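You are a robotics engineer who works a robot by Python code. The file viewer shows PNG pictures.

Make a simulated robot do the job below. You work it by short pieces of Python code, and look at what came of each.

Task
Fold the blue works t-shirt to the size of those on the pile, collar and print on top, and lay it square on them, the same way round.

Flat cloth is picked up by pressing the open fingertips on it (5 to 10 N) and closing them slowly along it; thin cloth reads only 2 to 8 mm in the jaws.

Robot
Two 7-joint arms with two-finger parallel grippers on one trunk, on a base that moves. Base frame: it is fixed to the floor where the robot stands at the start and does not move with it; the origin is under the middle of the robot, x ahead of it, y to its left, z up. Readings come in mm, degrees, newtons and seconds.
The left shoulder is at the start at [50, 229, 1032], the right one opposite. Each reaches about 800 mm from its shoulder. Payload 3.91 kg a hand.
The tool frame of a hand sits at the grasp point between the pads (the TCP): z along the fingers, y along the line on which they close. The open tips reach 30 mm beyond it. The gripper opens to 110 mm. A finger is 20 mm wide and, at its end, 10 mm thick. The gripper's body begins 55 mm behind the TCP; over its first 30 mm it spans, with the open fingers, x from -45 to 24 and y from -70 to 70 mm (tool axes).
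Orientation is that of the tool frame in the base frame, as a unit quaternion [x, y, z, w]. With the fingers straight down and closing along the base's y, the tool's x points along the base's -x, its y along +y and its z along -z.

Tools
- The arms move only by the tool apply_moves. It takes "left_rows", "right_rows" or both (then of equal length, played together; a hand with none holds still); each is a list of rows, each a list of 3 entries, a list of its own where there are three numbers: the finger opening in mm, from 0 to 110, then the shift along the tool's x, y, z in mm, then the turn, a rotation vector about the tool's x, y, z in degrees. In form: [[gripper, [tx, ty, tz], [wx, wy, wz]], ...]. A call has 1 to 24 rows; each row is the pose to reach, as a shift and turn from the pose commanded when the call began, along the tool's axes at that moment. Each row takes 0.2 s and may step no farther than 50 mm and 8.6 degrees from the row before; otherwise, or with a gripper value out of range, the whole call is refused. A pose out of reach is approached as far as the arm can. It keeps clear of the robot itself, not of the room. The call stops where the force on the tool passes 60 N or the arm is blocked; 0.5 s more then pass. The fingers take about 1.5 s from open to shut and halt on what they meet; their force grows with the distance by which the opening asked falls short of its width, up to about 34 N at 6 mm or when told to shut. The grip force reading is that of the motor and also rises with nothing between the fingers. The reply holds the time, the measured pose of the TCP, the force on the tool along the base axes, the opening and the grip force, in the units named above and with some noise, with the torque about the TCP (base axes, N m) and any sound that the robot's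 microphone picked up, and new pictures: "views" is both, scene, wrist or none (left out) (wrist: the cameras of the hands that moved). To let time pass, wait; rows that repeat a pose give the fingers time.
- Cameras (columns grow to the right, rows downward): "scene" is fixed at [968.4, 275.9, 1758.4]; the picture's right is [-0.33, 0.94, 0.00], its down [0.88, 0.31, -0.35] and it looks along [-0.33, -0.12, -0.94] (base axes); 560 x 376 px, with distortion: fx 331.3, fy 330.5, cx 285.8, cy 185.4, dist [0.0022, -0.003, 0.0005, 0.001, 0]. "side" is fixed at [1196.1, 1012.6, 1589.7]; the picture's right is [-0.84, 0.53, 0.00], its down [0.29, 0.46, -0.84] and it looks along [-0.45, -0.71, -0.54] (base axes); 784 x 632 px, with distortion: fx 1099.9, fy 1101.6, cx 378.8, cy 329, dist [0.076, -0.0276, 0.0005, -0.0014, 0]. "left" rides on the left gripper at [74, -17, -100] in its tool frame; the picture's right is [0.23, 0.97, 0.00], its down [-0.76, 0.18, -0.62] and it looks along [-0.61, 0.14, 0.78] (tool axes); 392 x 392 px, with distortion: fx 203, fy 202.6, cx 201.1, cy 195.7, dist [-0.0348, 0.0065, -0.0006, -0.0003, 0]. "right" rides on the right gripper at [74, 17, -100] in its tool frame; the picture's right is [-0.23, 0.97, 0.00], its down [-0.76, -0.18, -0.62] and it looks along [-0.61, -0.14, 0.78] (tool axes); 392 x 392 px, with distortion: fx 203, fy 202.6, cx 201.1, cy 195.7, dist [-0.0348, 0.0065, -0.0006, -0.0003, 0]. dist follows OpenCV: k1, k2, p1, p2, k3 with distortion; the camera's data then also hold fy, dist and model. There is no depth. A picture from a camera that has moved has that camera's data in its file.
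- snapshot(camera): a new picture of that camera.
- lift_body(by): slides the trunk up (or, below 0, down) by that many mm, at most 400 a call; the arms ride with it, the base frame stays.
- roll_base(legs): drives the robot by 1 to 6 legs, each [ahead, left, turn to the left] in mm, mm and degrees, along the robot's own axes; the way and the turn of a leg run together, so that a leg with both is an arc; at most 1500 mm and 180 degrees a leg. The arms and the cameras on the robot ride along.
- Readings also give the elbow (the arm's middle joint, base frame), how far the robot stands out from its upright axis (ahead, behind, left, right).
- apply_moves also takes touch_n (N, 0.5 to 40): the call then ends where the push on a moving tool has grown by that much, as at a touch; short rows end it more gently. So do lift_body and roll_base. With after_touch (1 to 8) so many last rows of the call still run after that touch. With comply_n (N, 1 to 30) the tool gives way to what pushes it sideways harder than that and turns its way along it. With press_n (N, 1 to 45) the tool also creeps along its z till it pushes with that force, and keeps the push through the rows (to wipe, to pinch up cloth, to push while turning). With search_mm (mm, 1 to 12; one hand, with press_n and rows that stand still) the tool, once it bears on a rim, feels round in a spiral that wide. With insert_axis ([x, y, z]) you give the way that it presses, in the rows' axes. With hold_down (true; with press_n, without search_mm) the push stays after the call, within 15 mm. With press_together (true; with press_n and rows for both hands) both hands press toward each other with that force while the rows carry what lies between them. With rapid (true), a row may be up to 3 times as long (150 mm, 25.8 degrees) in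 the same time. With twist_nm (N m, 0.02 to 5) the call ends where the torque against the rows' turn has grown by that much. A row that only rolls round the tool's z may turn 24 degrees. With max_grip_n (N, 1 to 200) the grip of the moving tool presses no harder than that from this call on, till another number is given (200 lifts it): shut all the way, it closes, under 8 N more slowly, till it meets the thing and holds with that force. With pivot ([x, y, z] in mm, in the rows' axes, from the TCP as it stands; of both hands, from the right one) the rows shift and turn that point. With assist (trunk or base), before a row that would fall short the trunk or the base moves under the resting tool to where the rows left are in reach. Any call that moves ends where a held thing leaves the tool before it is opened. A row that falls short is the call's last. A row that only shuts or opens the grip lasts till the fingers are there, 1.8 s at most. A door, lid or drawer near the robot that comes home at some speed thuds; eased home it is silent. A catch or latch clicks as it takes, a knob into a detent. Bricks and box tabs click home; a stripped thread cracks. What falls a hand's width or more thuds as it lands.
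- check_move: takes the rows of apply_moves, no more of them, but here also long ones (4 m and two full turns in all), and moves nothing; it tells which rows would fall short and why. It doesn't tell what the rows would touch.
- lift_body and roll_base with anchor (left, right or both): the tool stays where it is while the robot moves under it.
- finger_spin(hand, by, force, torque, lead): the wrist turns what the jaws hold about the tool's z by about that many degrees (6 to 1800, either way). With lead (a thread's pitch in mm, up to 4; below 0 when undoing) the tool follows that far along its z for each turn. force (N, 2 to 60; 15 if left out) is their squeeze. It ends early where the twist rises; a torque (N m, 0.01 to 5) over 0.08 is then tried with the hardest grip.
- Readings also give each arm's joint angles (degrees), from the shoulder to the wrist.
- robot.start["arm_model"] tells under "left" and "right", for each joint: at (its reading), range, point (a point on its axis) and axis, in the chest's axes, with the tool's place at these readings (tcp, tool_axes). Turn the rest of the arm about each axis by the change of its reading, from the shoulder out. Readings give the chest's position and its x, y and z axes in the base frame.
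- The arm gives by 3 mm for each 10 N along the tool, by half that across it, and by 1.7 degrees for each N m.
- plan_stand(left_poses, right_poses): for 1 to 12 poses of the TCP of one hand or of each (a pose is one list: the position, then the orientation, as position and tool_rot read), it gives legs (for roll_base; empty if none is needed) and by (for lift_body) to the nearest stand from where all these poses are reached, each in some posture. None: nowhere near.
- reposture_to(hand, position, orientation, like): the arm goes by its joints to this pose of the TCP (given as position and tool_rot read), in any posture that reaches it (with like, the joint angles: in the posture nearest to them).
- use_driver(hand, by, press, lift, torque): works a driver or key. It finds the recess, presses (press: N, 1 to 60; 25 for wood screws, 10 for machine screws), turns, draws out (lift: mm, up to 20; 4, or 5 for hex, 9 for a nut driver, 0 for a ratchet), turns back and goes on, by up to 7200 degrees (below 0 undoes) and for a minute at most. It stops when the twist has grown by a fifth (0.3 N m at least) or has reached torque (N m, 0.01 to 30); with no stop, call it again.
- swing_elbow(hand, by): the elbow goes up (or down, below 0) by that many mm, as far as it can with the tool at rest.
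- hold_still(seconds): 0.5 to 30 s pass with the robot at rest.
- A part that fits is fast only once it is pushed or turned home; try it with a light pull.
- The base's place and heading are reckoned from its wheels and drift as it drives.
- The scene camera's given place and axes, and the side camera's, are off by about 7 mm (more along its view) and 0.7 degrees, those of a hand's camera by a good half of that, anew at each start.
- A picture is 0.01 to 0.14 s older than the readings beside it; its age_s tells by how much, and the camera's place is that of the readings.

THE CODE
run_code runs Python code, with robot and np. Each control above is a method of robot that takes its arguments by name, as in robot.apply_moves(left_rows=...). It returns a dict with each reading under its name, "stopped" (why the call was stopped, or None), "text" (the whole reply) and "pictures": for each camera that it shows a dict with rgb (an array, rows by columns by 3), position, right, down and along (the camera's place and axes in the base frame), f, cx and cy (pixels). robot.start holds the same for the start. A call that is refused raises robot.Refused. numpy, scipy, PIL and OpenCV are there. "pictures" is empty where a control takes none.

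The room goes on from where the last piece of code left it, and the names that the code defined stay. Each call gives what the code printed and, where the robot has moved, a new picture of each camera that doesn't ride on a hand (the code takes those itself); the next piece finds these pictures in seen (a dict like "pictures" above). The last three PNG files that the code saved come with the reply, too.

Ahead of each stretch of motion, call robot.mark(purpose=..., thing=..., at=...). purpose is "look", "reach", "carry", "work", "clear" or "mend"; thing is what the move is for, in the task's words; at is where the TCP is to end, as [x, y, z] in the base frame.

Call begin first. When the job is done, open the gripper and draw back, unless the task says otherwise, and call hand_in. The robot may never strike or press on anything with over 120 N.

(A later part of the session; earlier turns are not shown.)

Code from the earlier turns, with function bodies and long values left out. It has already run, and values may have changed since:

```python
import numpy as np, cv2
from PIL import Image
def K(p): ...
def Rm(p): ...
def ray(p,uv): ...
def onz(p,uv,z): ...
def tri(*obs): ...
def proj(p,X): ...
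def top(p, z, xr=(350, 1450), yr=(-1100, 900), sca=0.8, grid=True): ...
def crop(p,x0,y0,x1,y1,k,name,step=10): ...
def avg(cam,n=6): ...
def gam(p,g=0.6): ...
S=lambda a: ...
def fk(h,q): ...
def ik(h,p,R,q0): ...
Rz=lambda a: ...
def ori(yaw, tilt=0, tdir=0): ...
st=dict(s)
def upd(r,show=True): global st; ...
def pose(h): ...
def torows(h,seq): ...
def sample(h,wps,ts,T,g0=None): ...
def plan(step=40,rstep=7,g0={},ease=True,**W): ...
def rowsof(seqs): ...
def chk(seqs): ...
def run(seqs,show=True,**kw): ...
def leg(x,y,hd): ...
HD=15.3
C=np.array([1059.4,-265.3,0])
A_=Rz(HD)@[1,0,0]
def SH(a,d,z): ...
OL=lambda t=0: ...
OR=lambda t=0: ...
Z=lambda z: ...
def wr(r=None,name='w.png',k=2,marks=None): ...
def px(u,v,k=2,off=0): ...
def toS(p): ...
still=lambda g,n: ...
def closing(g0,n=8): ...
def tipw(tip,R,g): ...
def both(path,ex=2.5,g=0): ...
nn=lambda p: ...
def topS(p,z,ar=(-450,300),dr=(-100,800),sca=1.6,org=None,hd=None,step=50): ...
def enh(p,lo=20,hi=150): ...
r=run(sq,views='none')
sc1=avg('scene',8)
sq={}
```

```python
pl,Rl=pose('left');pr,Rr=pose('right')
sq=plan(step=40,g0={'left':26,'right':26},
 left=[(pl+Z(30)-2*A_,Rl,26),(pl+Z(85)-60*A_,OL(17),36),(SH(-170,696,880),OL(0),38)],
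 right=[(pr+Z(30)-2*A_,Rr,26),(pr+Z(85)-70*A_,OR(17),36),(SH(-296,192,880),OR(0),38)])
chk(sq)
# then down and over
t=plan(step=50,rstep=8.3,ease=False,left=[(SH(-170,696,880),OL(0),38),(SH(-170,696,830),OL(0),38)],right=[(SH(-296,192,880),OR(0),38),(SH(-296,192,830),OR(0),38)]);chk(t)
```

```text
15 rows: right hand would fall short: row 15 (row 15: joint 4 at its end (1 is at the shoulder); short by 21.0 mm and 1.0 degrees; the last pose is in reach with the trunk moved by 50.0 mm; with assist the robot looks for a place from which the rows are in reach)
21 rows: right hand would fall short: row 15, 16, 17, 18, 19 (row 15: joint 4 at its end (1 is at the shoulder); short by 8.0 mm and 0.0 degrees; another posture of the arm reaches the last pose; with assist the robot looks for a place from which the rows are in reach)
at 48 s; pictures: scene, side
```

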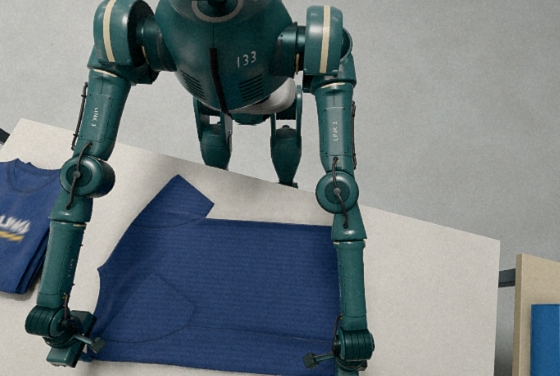

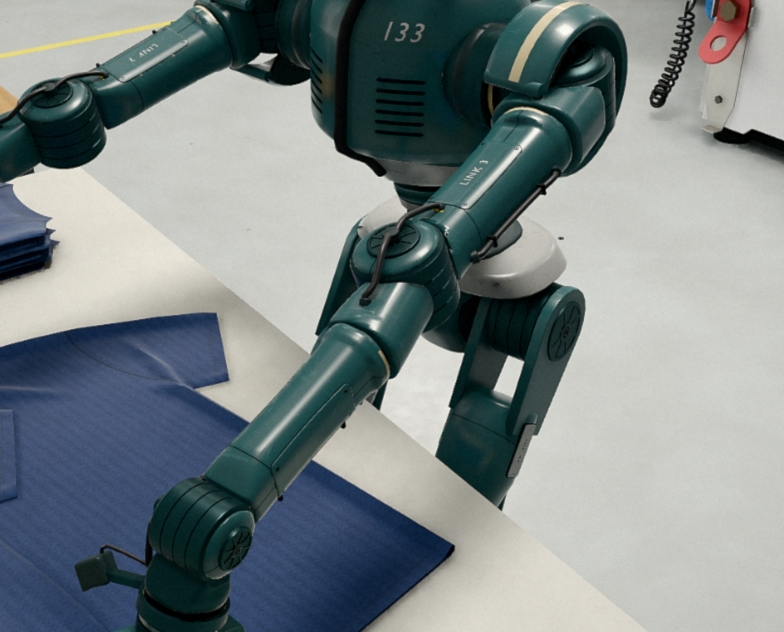

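```python
robot.mark(purpose='reach',thing='blue works t-shirt, near sleeve tip and hem corner',at=[float(v) for v in SH(-296,192,830)])
sq=plan(step=40,g0={'left':26,'right':26},
 left=[(pl+Z(30)-2*A_,Rl,26),(pl+Z(80)-60*A_,OL(17),36),(SH(-170+55,696,885),OL(0),38)],
 right=[(pr+Z(30)-2*A_,Rr,26),(pr+Z(80)-70*A_,OR(17),36),(SH(-296+55,192,885),OR(0),38)])
rr=robot.check_move(**rowsof(sq));print(rr['text'])
if 'every row' in rr['text']:
    r=run(sq,views='none')
    r=upd(robot.roll_base(legs=[[-55,0,0]]))
    print(toS(pose('left')[0]),toS(pose('right')[0]))
    W=wr()
    sc1=avg('scene',8)
    Image.fromarray(topS(enh(sc1,10,170),800)).save('a.png')
```

```text
every row is in reach
t 51.6 stopped None base [444.6, -43.3, 15.8] chest [447.1, -43.0, 1170.5]
  left [764.3, 376.1, 884.2] F [0.1, 0.0, 0.3] gap 37.1 0.0 q [95.2, 64.3, -114.5, 108.0, -94.1, 70.2, -46.3]
  right [775.7, -143.6, 885.2] F [0.2, 0.0, 0.0] gap 37.1 0.0 q [94.5, 53.2, -118.4, 137.0, -106.9, 71.2, -3.5]
t 52.8 stopped None base [396.2, -61.8, 15.4] chest [392.4, -58.0, 1170.5]
  left [710.5, 361.4, 884.6] F [0.0, 0.2, 0.3] gap 37.1 0.2 q [95.2, 64.3, -114.4, 108.0, -94.1, 70.2, -46.4]
  right [721.9, -158.8, 885.5] F [0.1, -0.1, -0.2] gap 37.1 0.0 q [94.5, 53.3, -118.4, 136.9, -106.7, 71.1, -3.7]
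[-171.2  696.6  884.6] [-297.4  191.8  885.5]
at 53 s; pictures: scene, side, w.png, a.png
```

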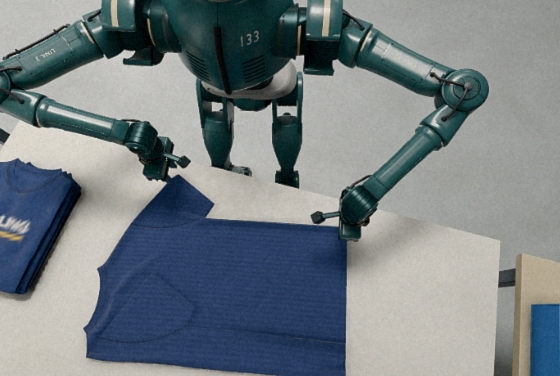

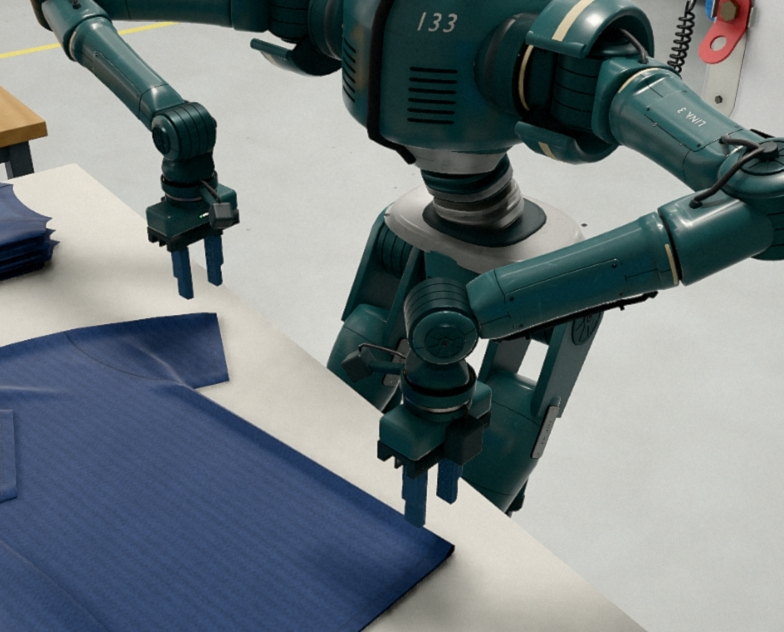

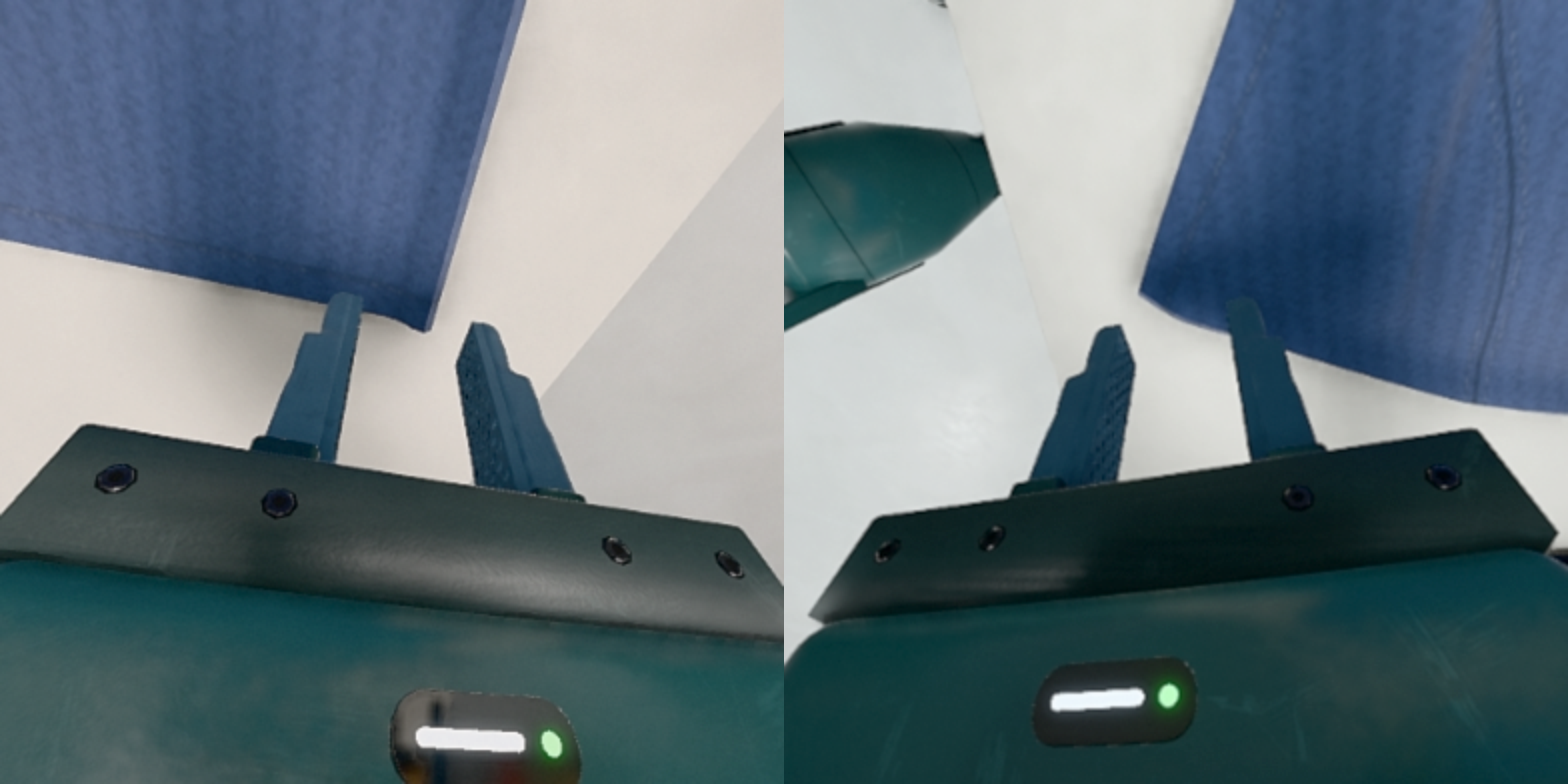

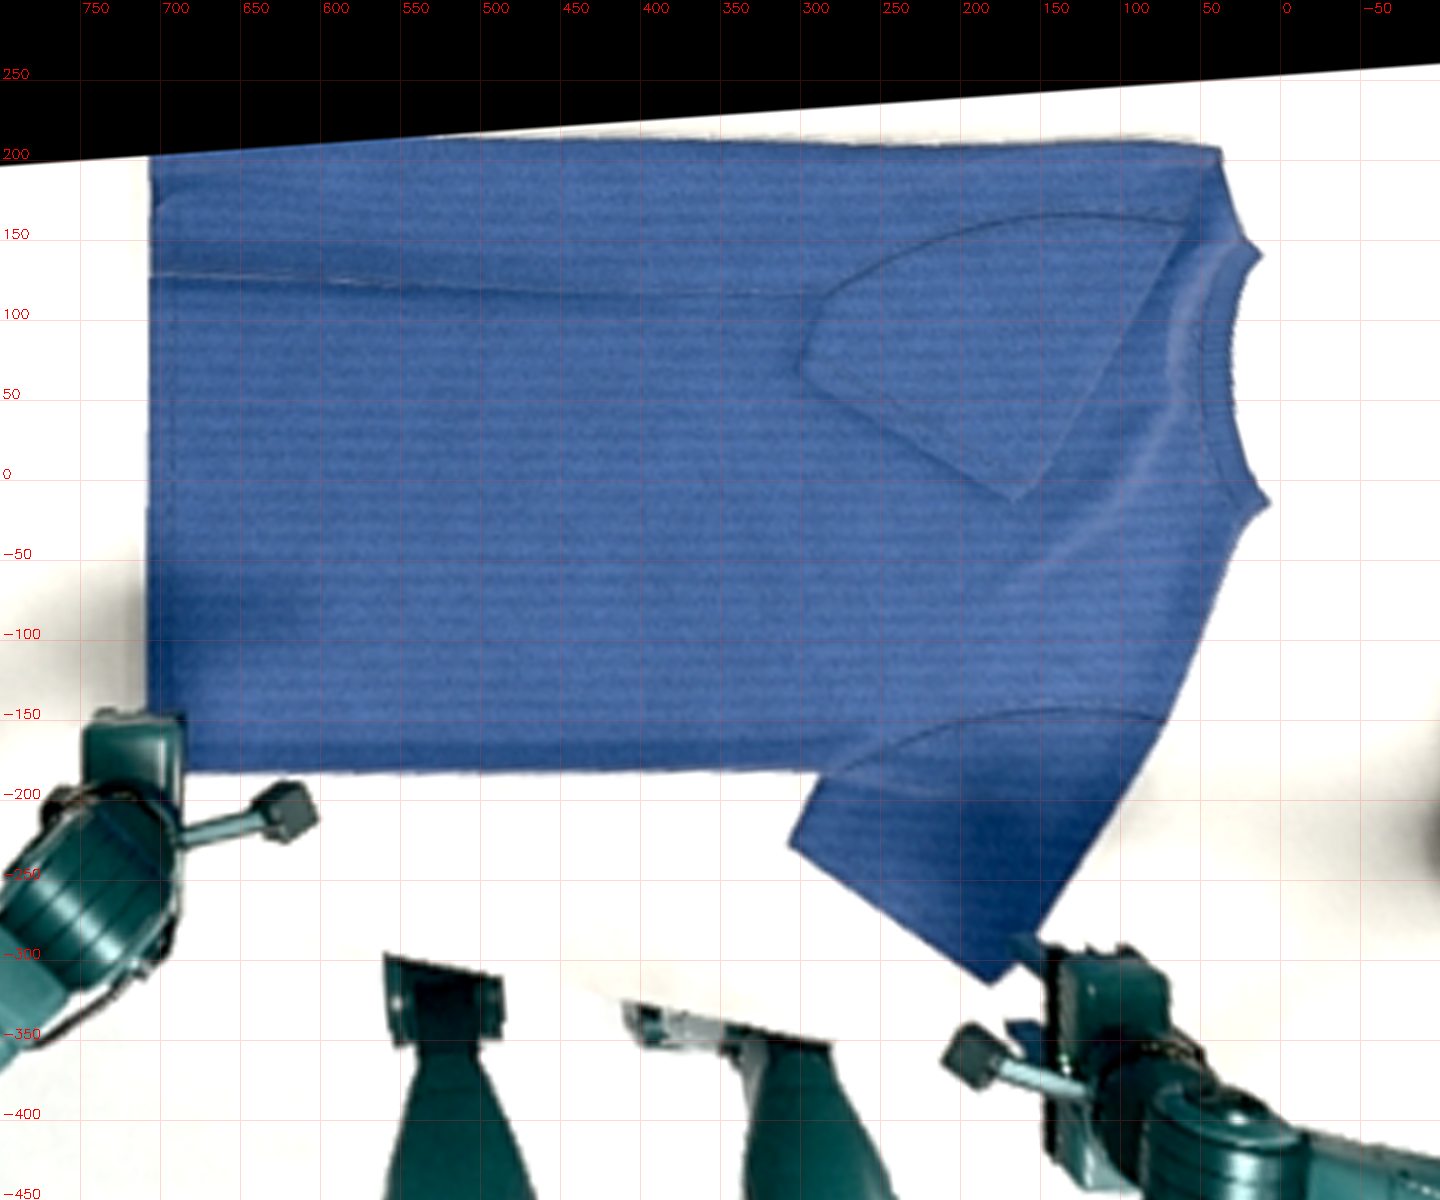

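```python
for z in(800,806):
    print('hem corner',toS(onz(W['left'],px(430,332),z)),'side',toS(onz(W['left'],px(525,0),z)),'hem',toS(onz(W['left'],px(0,240),z)))
    print('tip',toS(onz(W['right'],px(1140,292,2,784),z)),'top edge',toS(onz(W['right'],px(1200,326,2,784),z)),'shoulder',toS(onz(W['right'],px(1476,403,2,784),z)),'cuff',toS(onz(W['right'],px(1230,0,2,784),z)))
```

```text
hem corner [-191.4  724.3  800. ] side [-188.6  593.8  800. ] hem [ 14.4 722.  800. ]
tip [-322.2  186.9  800. ] top edge [-297.6  161.6  800. ] shoulder [-145.3   71.6  800. ] cuff [-261.2  281.2  800. ]
hem corner [-190.2  721.   806. ] side [-187.4  594.7  806. ] hem [  9.  718.8 806. ]
tip [-320.9  189.4  806. ] top edge [-297.1  164.9  806. ] shoulder [-149.7   77.8  806. ] cuff [-261.8  280.6  806. ]
at 53 s; pictures: none, as the robot has not moved
```

```python
gL=SH(-166,700,0);gR=SH(-295,190,0)
r=run(plan(step=20,left=[(gL+Z(840),OL(),38)],right=[(gR+Z(840),OR(),38)]),views='none',show=False)
r=upd(robot.apply_moves(left_rows=still(38,6),right_rows=still(38,6),press_n=7,views='none'))
if all(4<st[h+'_ft_force'][2]<11 for h in('left','right')):
    r=upd(robot.apply_moves(left_rows=closing(38,5),right_rows=closing(38,5),press_n=7,views='none'))
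print(toS(pose('left')[0]),toS(pose('right')[0]))
W=wr()
```

```text
t 55.6 stopped None base [395.9, -61.9, 15.4] chest [391.5, -58.3, 1170.5]
  left [714.7, 366.0, 831.2] F [-1.7, 0.6, 7.5] gap 36.7 0.1 q [88.1, 60.8, -115.7, 102.2, -97.1, 63.5, -47.1]
  right [724.4, -159.8, 833.7] F [0.3, -1.3, 7.5] gap 37.1 0.2 q [86.9, 51.1, -121.3, 131.6, -115.5, 66.6, -3.5]
t 58.3 stopped None base [395.9, -61.9, 15.4] chest [391.9, -58.2, 1170.4]
  left [715.5, 366.0, 831.2] F [0.2, -0.8, 7.6] gap 3.4 26.7 q [88.0, 60.7, -115.5, 102.1, -97.1, 63.6, -47.1]
  right [724.6, -159.1, 833.9] F [1.3, -0.4, 7.6] gap 2.2 33.7 q [86.8, 50.9, -121.1, 131.7, -115.7, 67.0, -3.2]
[-165.1  699.7  831.2] [-294.9  190.8  833.9]
at 58 s; pictures: scene, side, w.png
```

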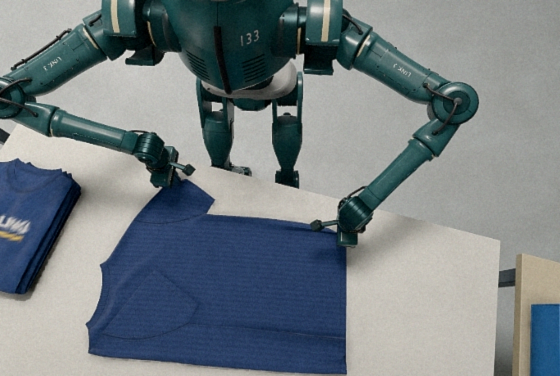

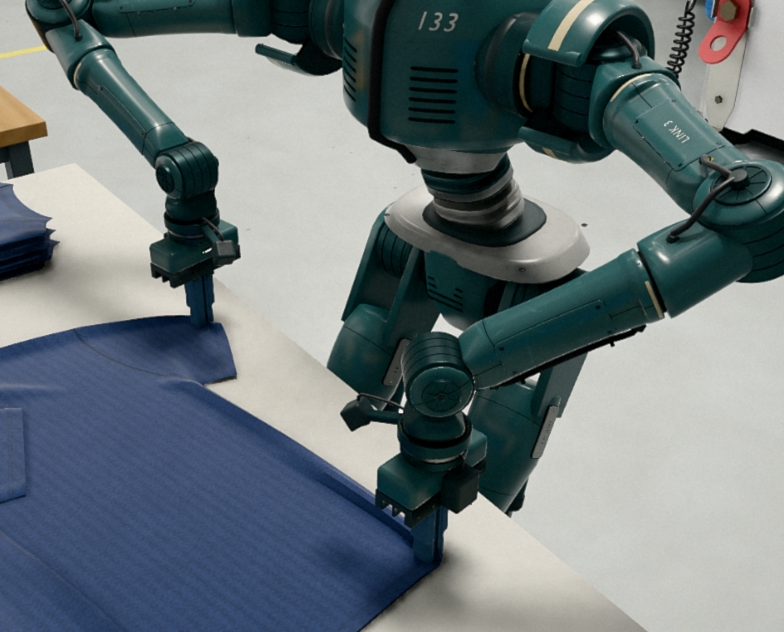

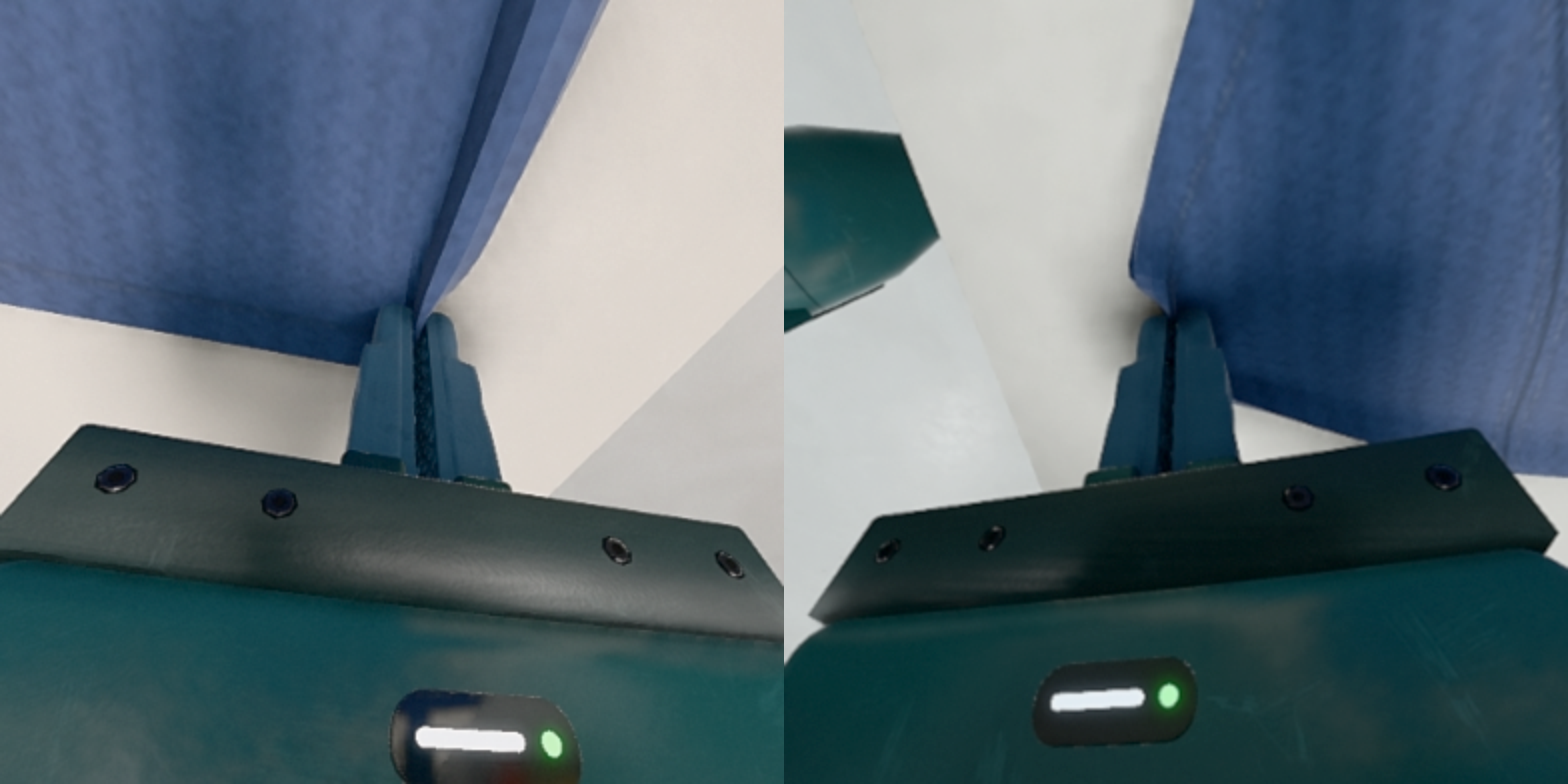

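```python
sc1=avg('scene',8)
Image.fromarray(topS(enh(sc1,10,170),800)).save('a.png')
def edge_profile(p,z,ds,a0,a1,org=None,hd=None):
    org=C if org is None else org;hd=HD if hd is None else hd
    a_=Rz(hd)@[1,0,0];d_=Rz(hd)@[0,1,0];out=[]
    aa=np.arange(a0,a1,.5*np.sign(a1-a0))
    for d in ds:
        X=org+aa[:,None]*a_+d*d_;X[:,2]=z;uv=proj(p,X).astype(np.float32)
        v=cv2.remap(np.ascontiguousarray(p['rgb']),uv[:,0][None],uv[:,1][None],cv2.INTER_LINEAR)[0].astype(float)
        b=(v[:,2]-v[:,0])/(v.sum(1)+1)
        blue=(v[:,2]-v[:,0]>22)&(v[:,0]<115)
        i=np.where(~blue)[0]
        out.append(aa[i[0]] if len(i) else np.nan)
    return np.array(out)
ds=[60,100,200,300,400,500,600,690]
print(ds);print('far',edge_profile(sc1,803,ds,150,260))
```

```text
[60, 100, 200, 300, 400, 500, 600, 690]
far [199.  202.5 201.5 203.5 205.  204.5 203.5 198.5]
at 58 s; pictures: a.png
```

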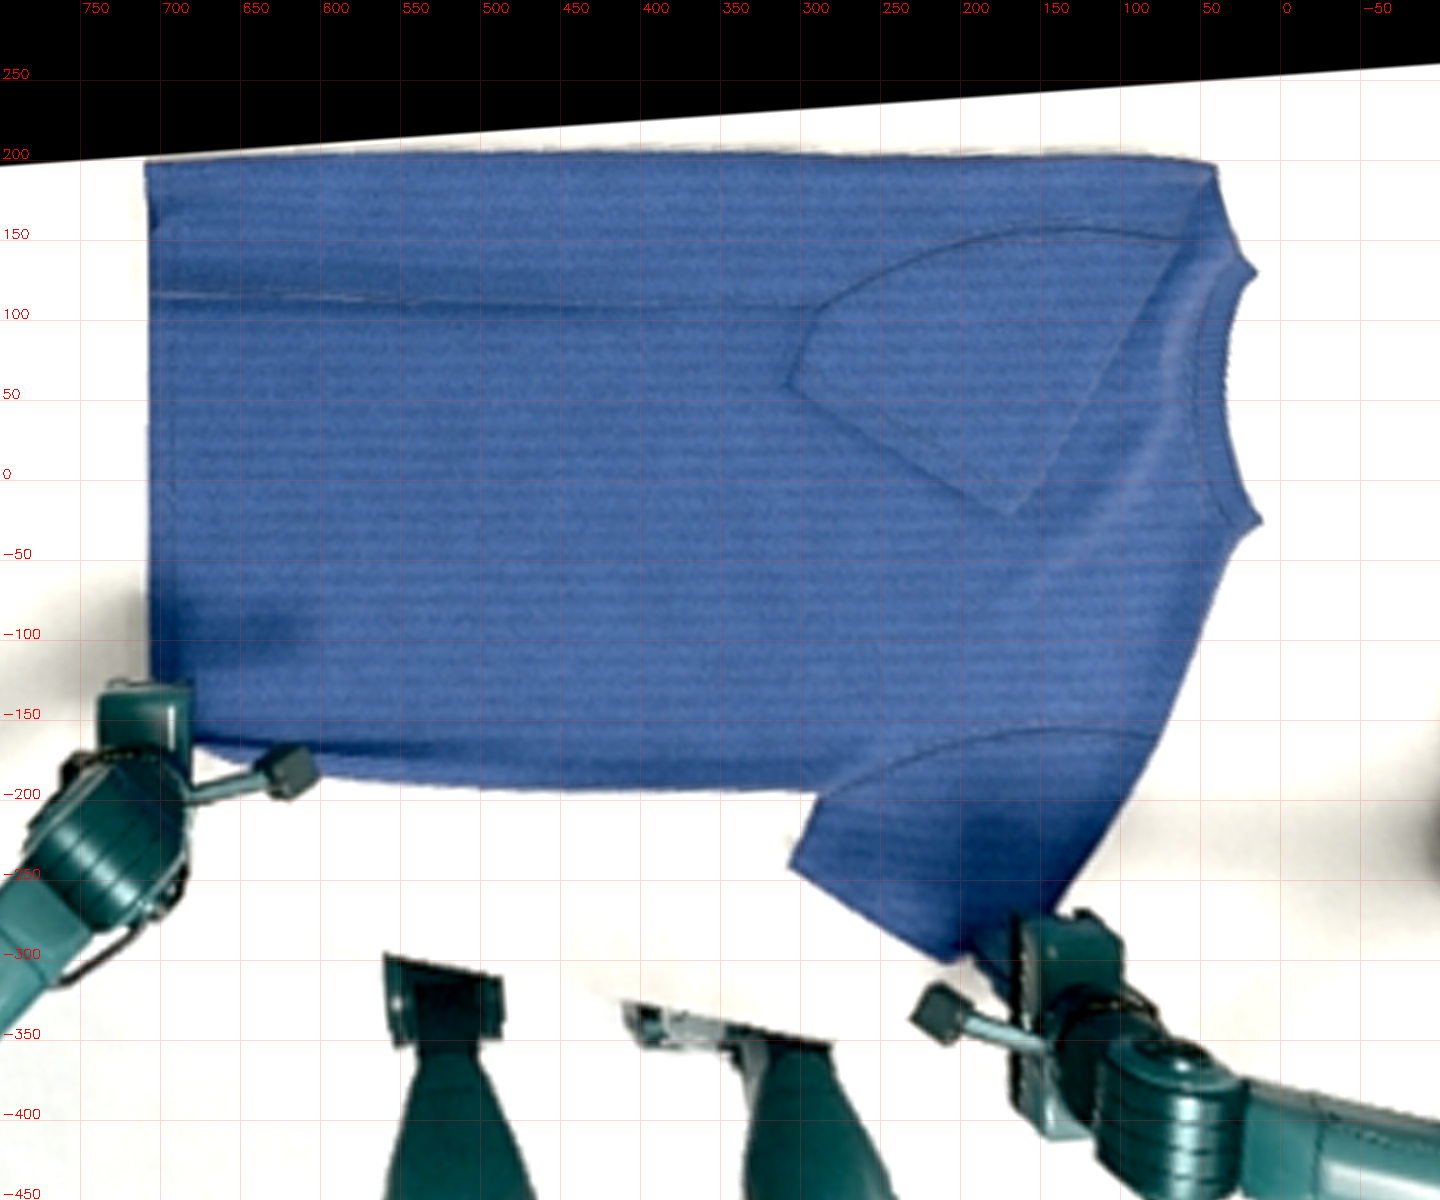

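```python
robot.mark(purpose='work',thing='blue works t-shirt: fold the second side over',at=[float(v) for v in SH(80,191,848)])
N=18
u=np.linspace(0,1,N+1)[1:];u=0.5*u+0.5*(3*u**2-2*u**3)
sq={'left':[],'right':[]}
for x in u:
    th=np.pi*(1-x)
    sq['left'].append(tipw(SH(-108.5+56.5*np.cos(th),700,803+0.95*57*np.sin(th)+15*x),OL(-15*x),0))
    sq['right'].append(tipw(SH(-106+189*np.cos(th),191,805+0.80*189*np.sin(th)+15*x),OR(15*max(0,(x-.5)*2)),0))
rr=robot.check_move(**rowsof(sq));print(rr['text'])
if 'every row' in rr['text']:
    r=run(sq,views='none')
    W=wr()
    sc1=avg('scene',8)
    Image.fromarray(topS(enh(sc1,10,170),802)).save('a.png')
    print(ds);f=edge_profile(sc1,803,ds,150,260);n=edge_profile(sc1,803,ds,-50,-200);print(f,n,f-n)
```

```text
every row is in reach
t 62.3 stopped None base [395.9, -61.9, 15.4] chest [392.3, -57.8, 1170.1]
  left [830.6, 398.2, 844.4] F [0.3, 0.2, 2.0] gap 3.2 26.7 q [82.8, 32.5, -108.3, 49.3, -75.8, 84.1, -75.1]
  right [1081.7, -63.1, 844.0] F [0.2, 0.2, 0.1] gap 2.2 33.8 q [81.3, 16.5, -105.4, 42.7, -90.3, 58.7, -60.0]
[60, 100, 200, 300, 400, 500, 600, 690]
[199.  202.  201.  203.  204.5 205.  204.  199. ] [-50.  -89.5 -87.5 -88.5 -91.5 -93.5 -94.5 -50. ] [249.  291.5 288.5 291.5 296.  298.5 298.5 249. ]
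at 63 s; pictures: scene, side, w.png, a.png
```

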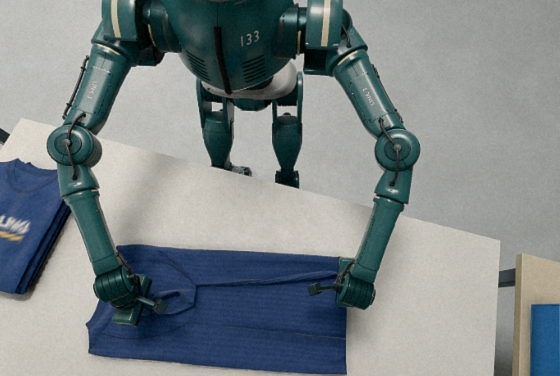

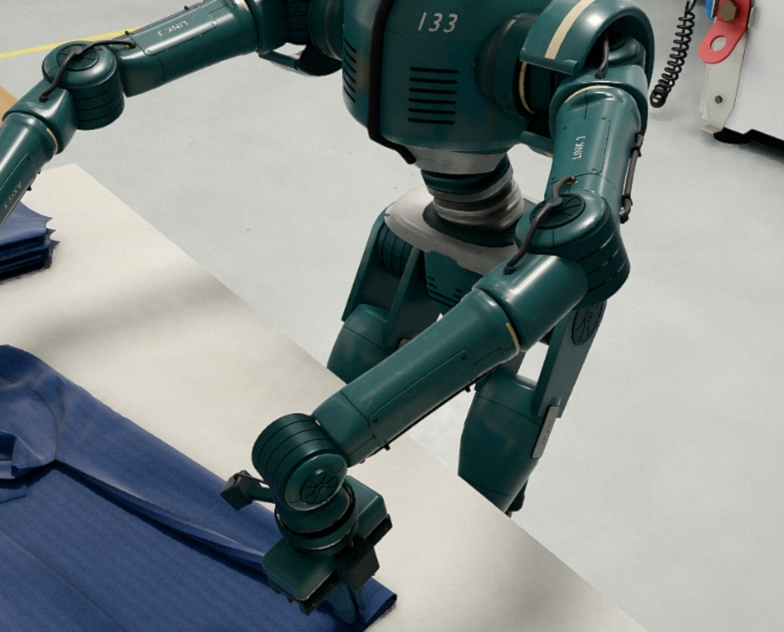

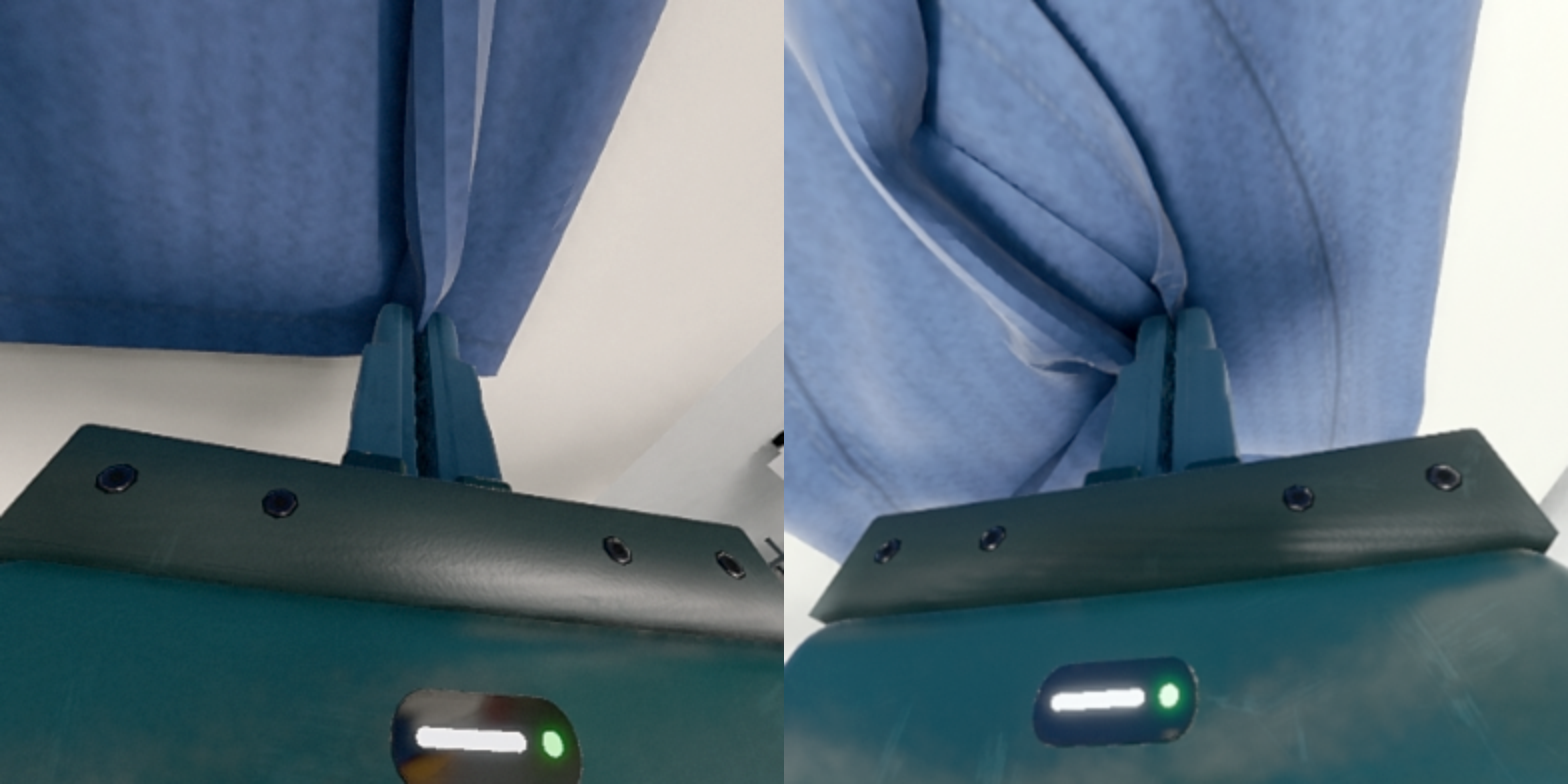

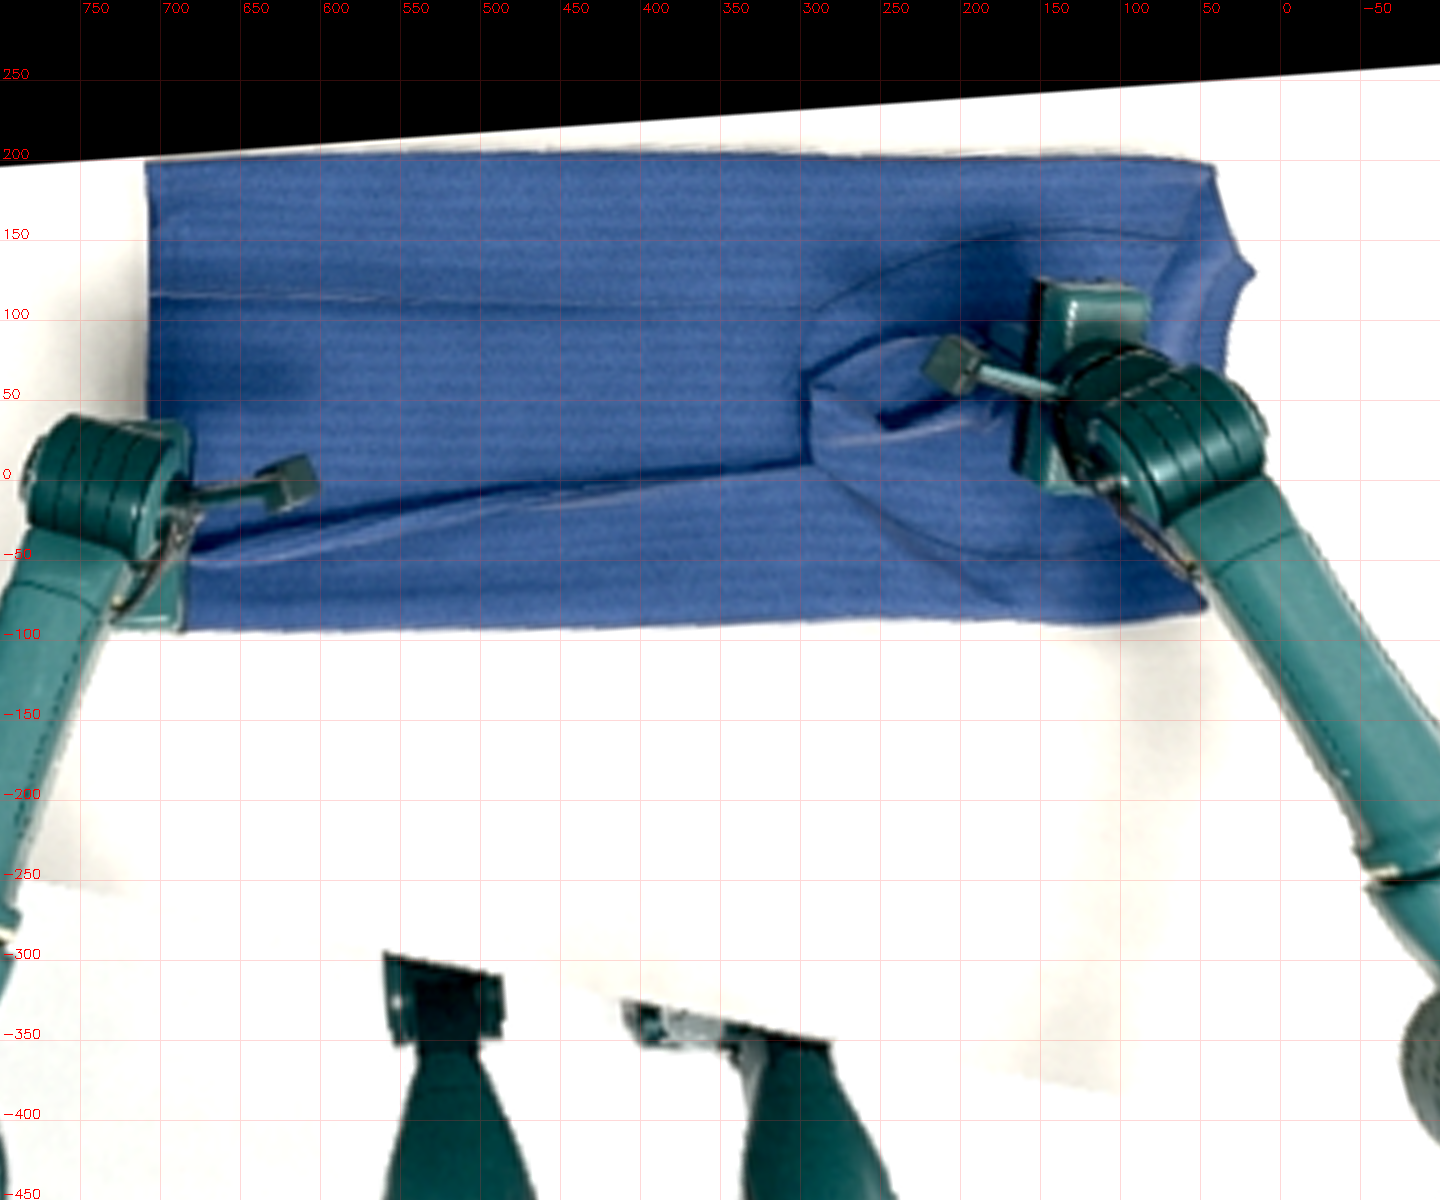

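```python
sq={'left':[],'right':[]}
for x in(.25,.5,.75,1):
    sq['left'].append(tipw(SH(-52+2*x,700,818+2*x),OL(-15),0))
    sq['right'].append(tipw(SH(83+17*x,191-3*x,820+4*x),OR(15+3*x),0))
rr=robot.check_move(**rowsof(sq));print(rr['text'])
if 'every row' in rr['text']:
    r=run(sq,views='none')
    W=wr()
    sc1=avg('scene',8)
    Image.fromarray(topS(enh(sc1,10,170),802)).save('a.png')
    print(ds);f=edge_profile(sc1,803,ds,150,260);n=edge_profile(sc1,803,ds,-50,-200);print(f,n,f-n)
```

```text
every row is in reach
t 63.7 stopped None base [395.9, -61.9, 15.4] chest [392.6, -57.6, 1170.0]
  left [834.7, 398.9, 848.6] F [0.1, -0.1, 0.3] gap 3.2 26.0 q [83.2, 32.2, -108.1, 48.9, -75.9, 84.3, -75.5]
  right [1097.3, -59.5, 852.4] F [-0.2, 0.4, -0.3] gap 2.2 34.1 q [81.4, 15.0, -104.8, 39.3, -90.7, 57.0, -62.0]
[60, 100, 200, 300, 400, 500, 600, 690]
[199. 202. 201. 203. 205. 205. 204. 199.] [-50.  -82.  -77.5 -78.5 -82.  -88.  -91.  -50. ] [249.  284.  278.5 281.5 287.  293.  295.  249. ]
at 64 s; pictures: scene, side, w.png, a.png
```

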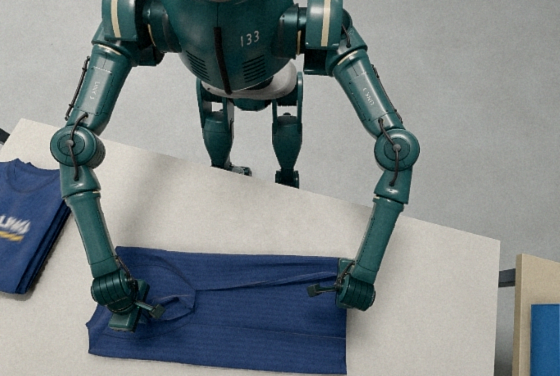

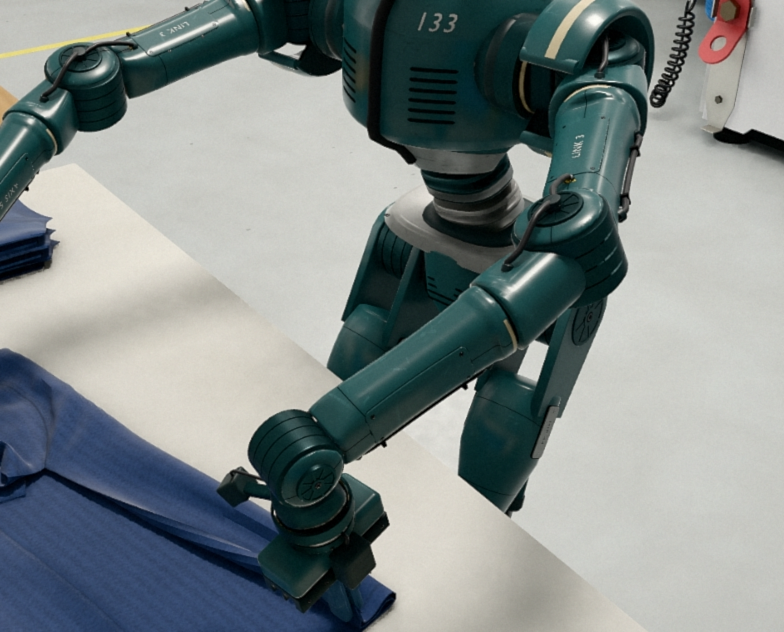

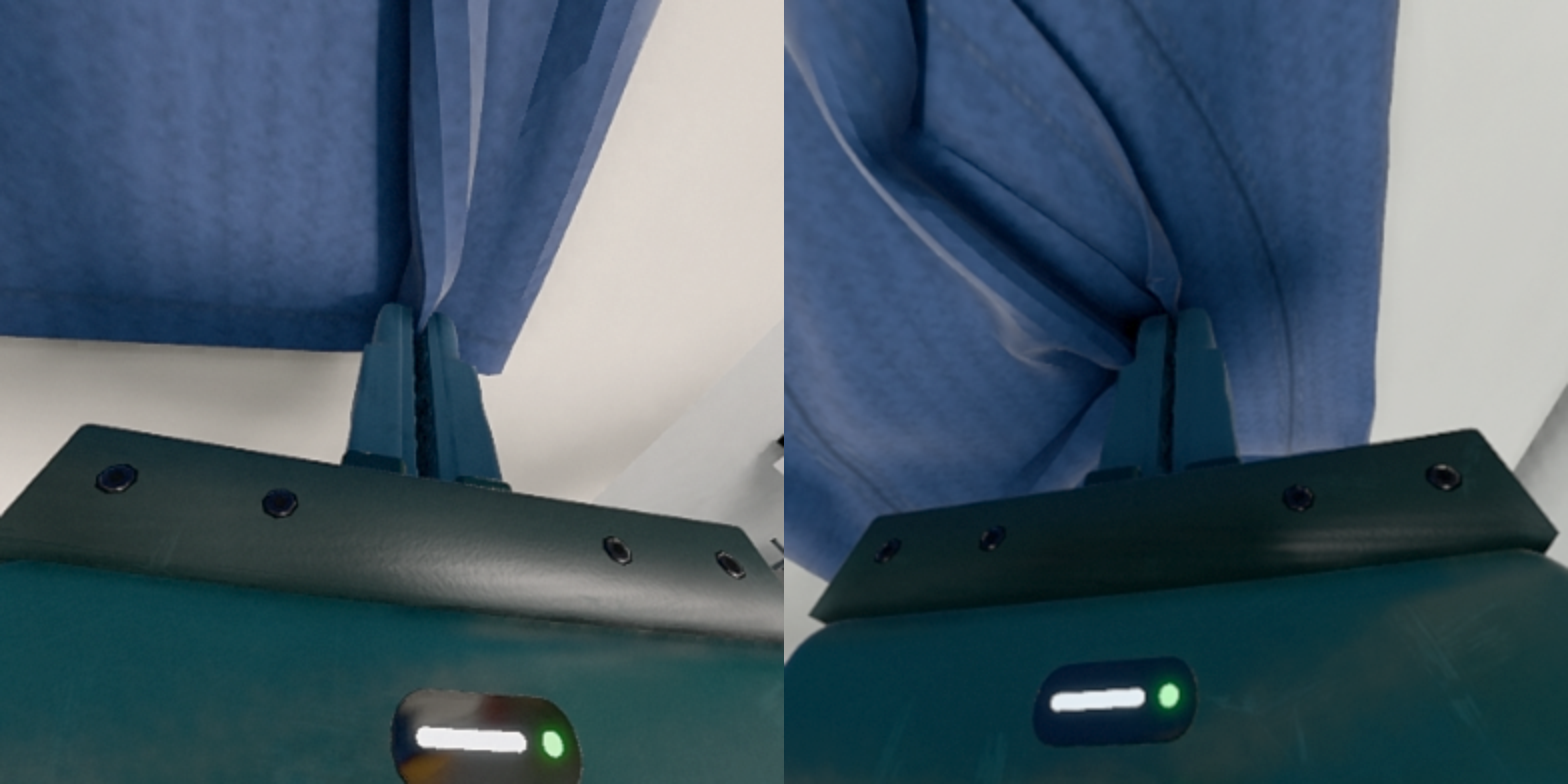

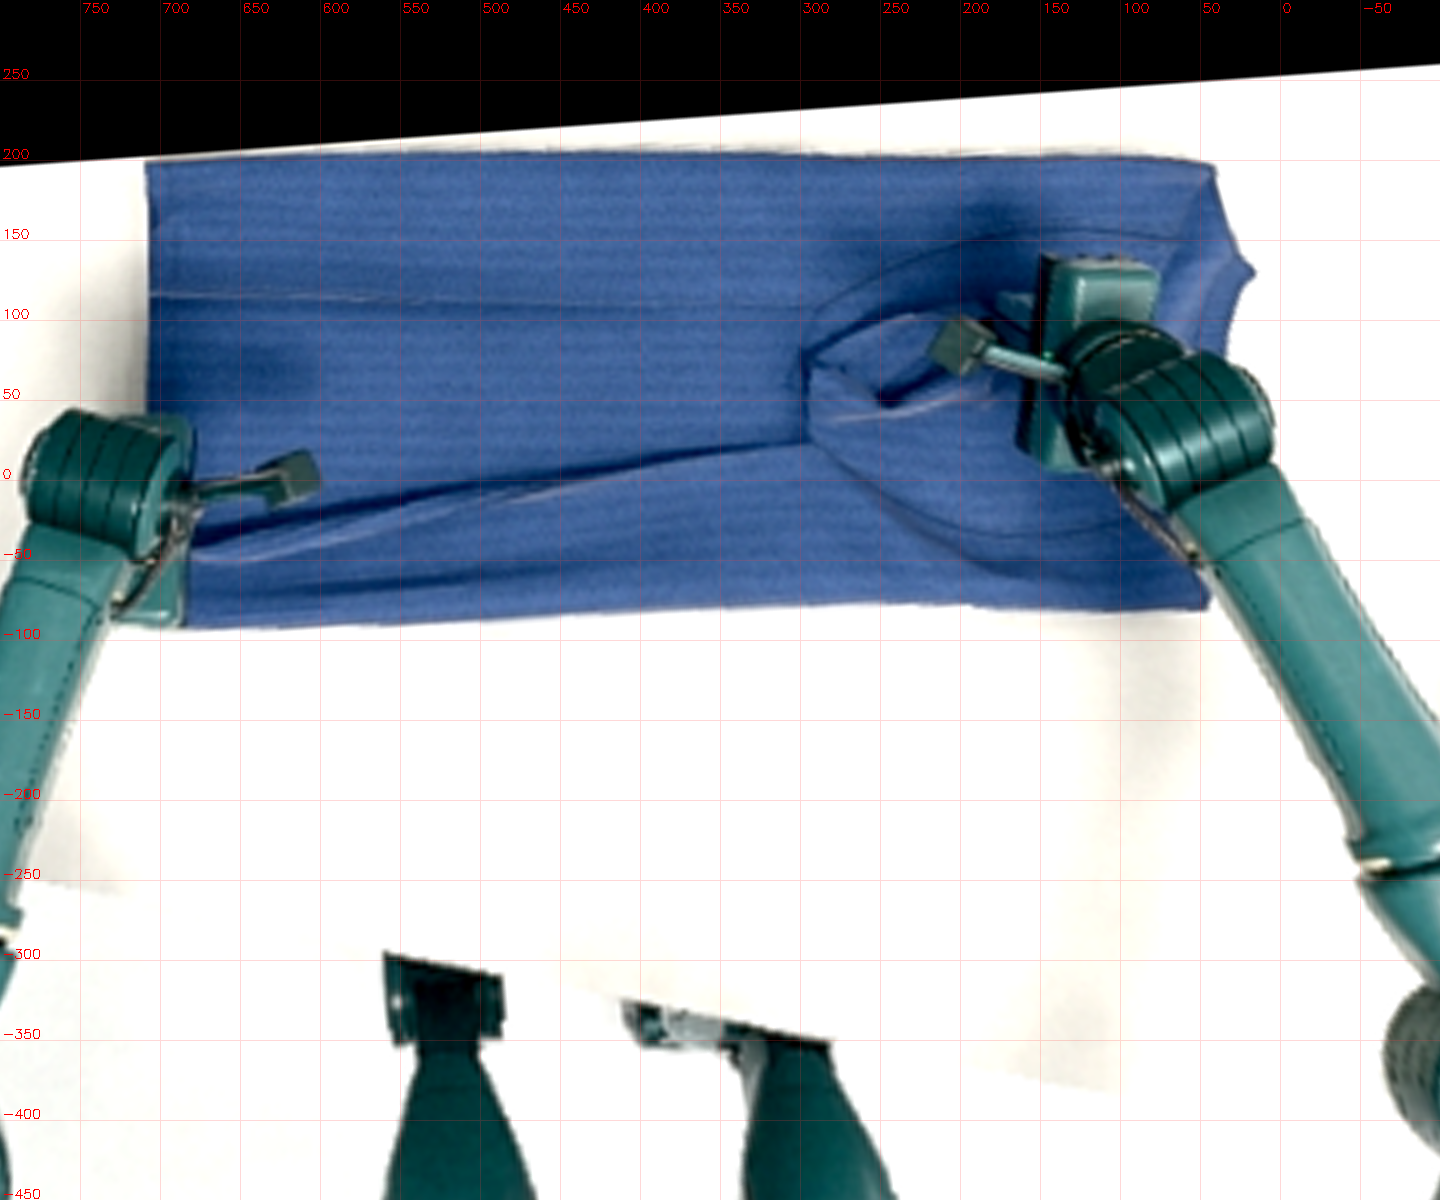

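```python
robot.mark(purpose='clear',thing='blue works t-shirt, second fold',at=[float(v) for v in SH(60,191,930)])
pl,Rl=pose('left');pr,Rr=pose('right')
sq={'left':[(pl+A_*a+Z(z),OL(t),g) for a,z,t,g in[(3,1,-15,14),(10,3,-14,28),(18,4,-12,32),(28,7,-9,32),(38,18,-6,32),(44,40,-3,34),(46,65,0,38),(46,80,0,40)]],
    'right':[(pr+A_*a+Z(z),OR(t),g) for a,z,t,g in[(0,0,18,14),(3,1,18,28),(6,3,18,32),(9,10,18,32),(10,25,18,32),(4,48,17,34),(-12,70,15,38),(-30,85,12,40)]]}
rr=robot.check_move(**rowsof(sq));print(rr['text'])
if 'every row' in rr['text']:
    r=run(sq,views='none')
    W=wr()
    sc1=avg('scene',8)
    Image.fromarray(topS(enh(sc1,10,170),802)).save('a.png')
    print(ds);f=edge_profile(sc1,803,ds,150,260);n=edge_profile(sc1,803,ds,-50,-200);print(f,n,f-n)
```

```text
every row is in reach
t 66.0 stopped None base [395.9, -61.9, 15.4] chest [392.4, -57.7, 1171.7]
  left [878.5, 411.3, 927.8] F [0.0, 0.3, 0.3] gap 39.6 0.1 q [92.7, 36.8, -107.7, 57.4, -79.1, 77.7, -71.4]
  right [1068.3, -68.9, 937.7] F [0.3, 0.3, -0.3] gap 41.0 0.1 q [92.2, 21.9, -106.0, 54.2, -86.1, 68.7, -56.5]
[60, 100, 200, 300, 400, 500, 600, 690]
[199.  202.  201.  203.5 205.  205.  204.  199. ] [-80.5 -82.5 -80.5 -80.5 -85.  -90.5 -93.5 -94.5] [279.5 284.5 281.5 284.  290.  295.5 297.5 293.5]
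at 66 s; pictures: scene, side, w.png, a.png
```

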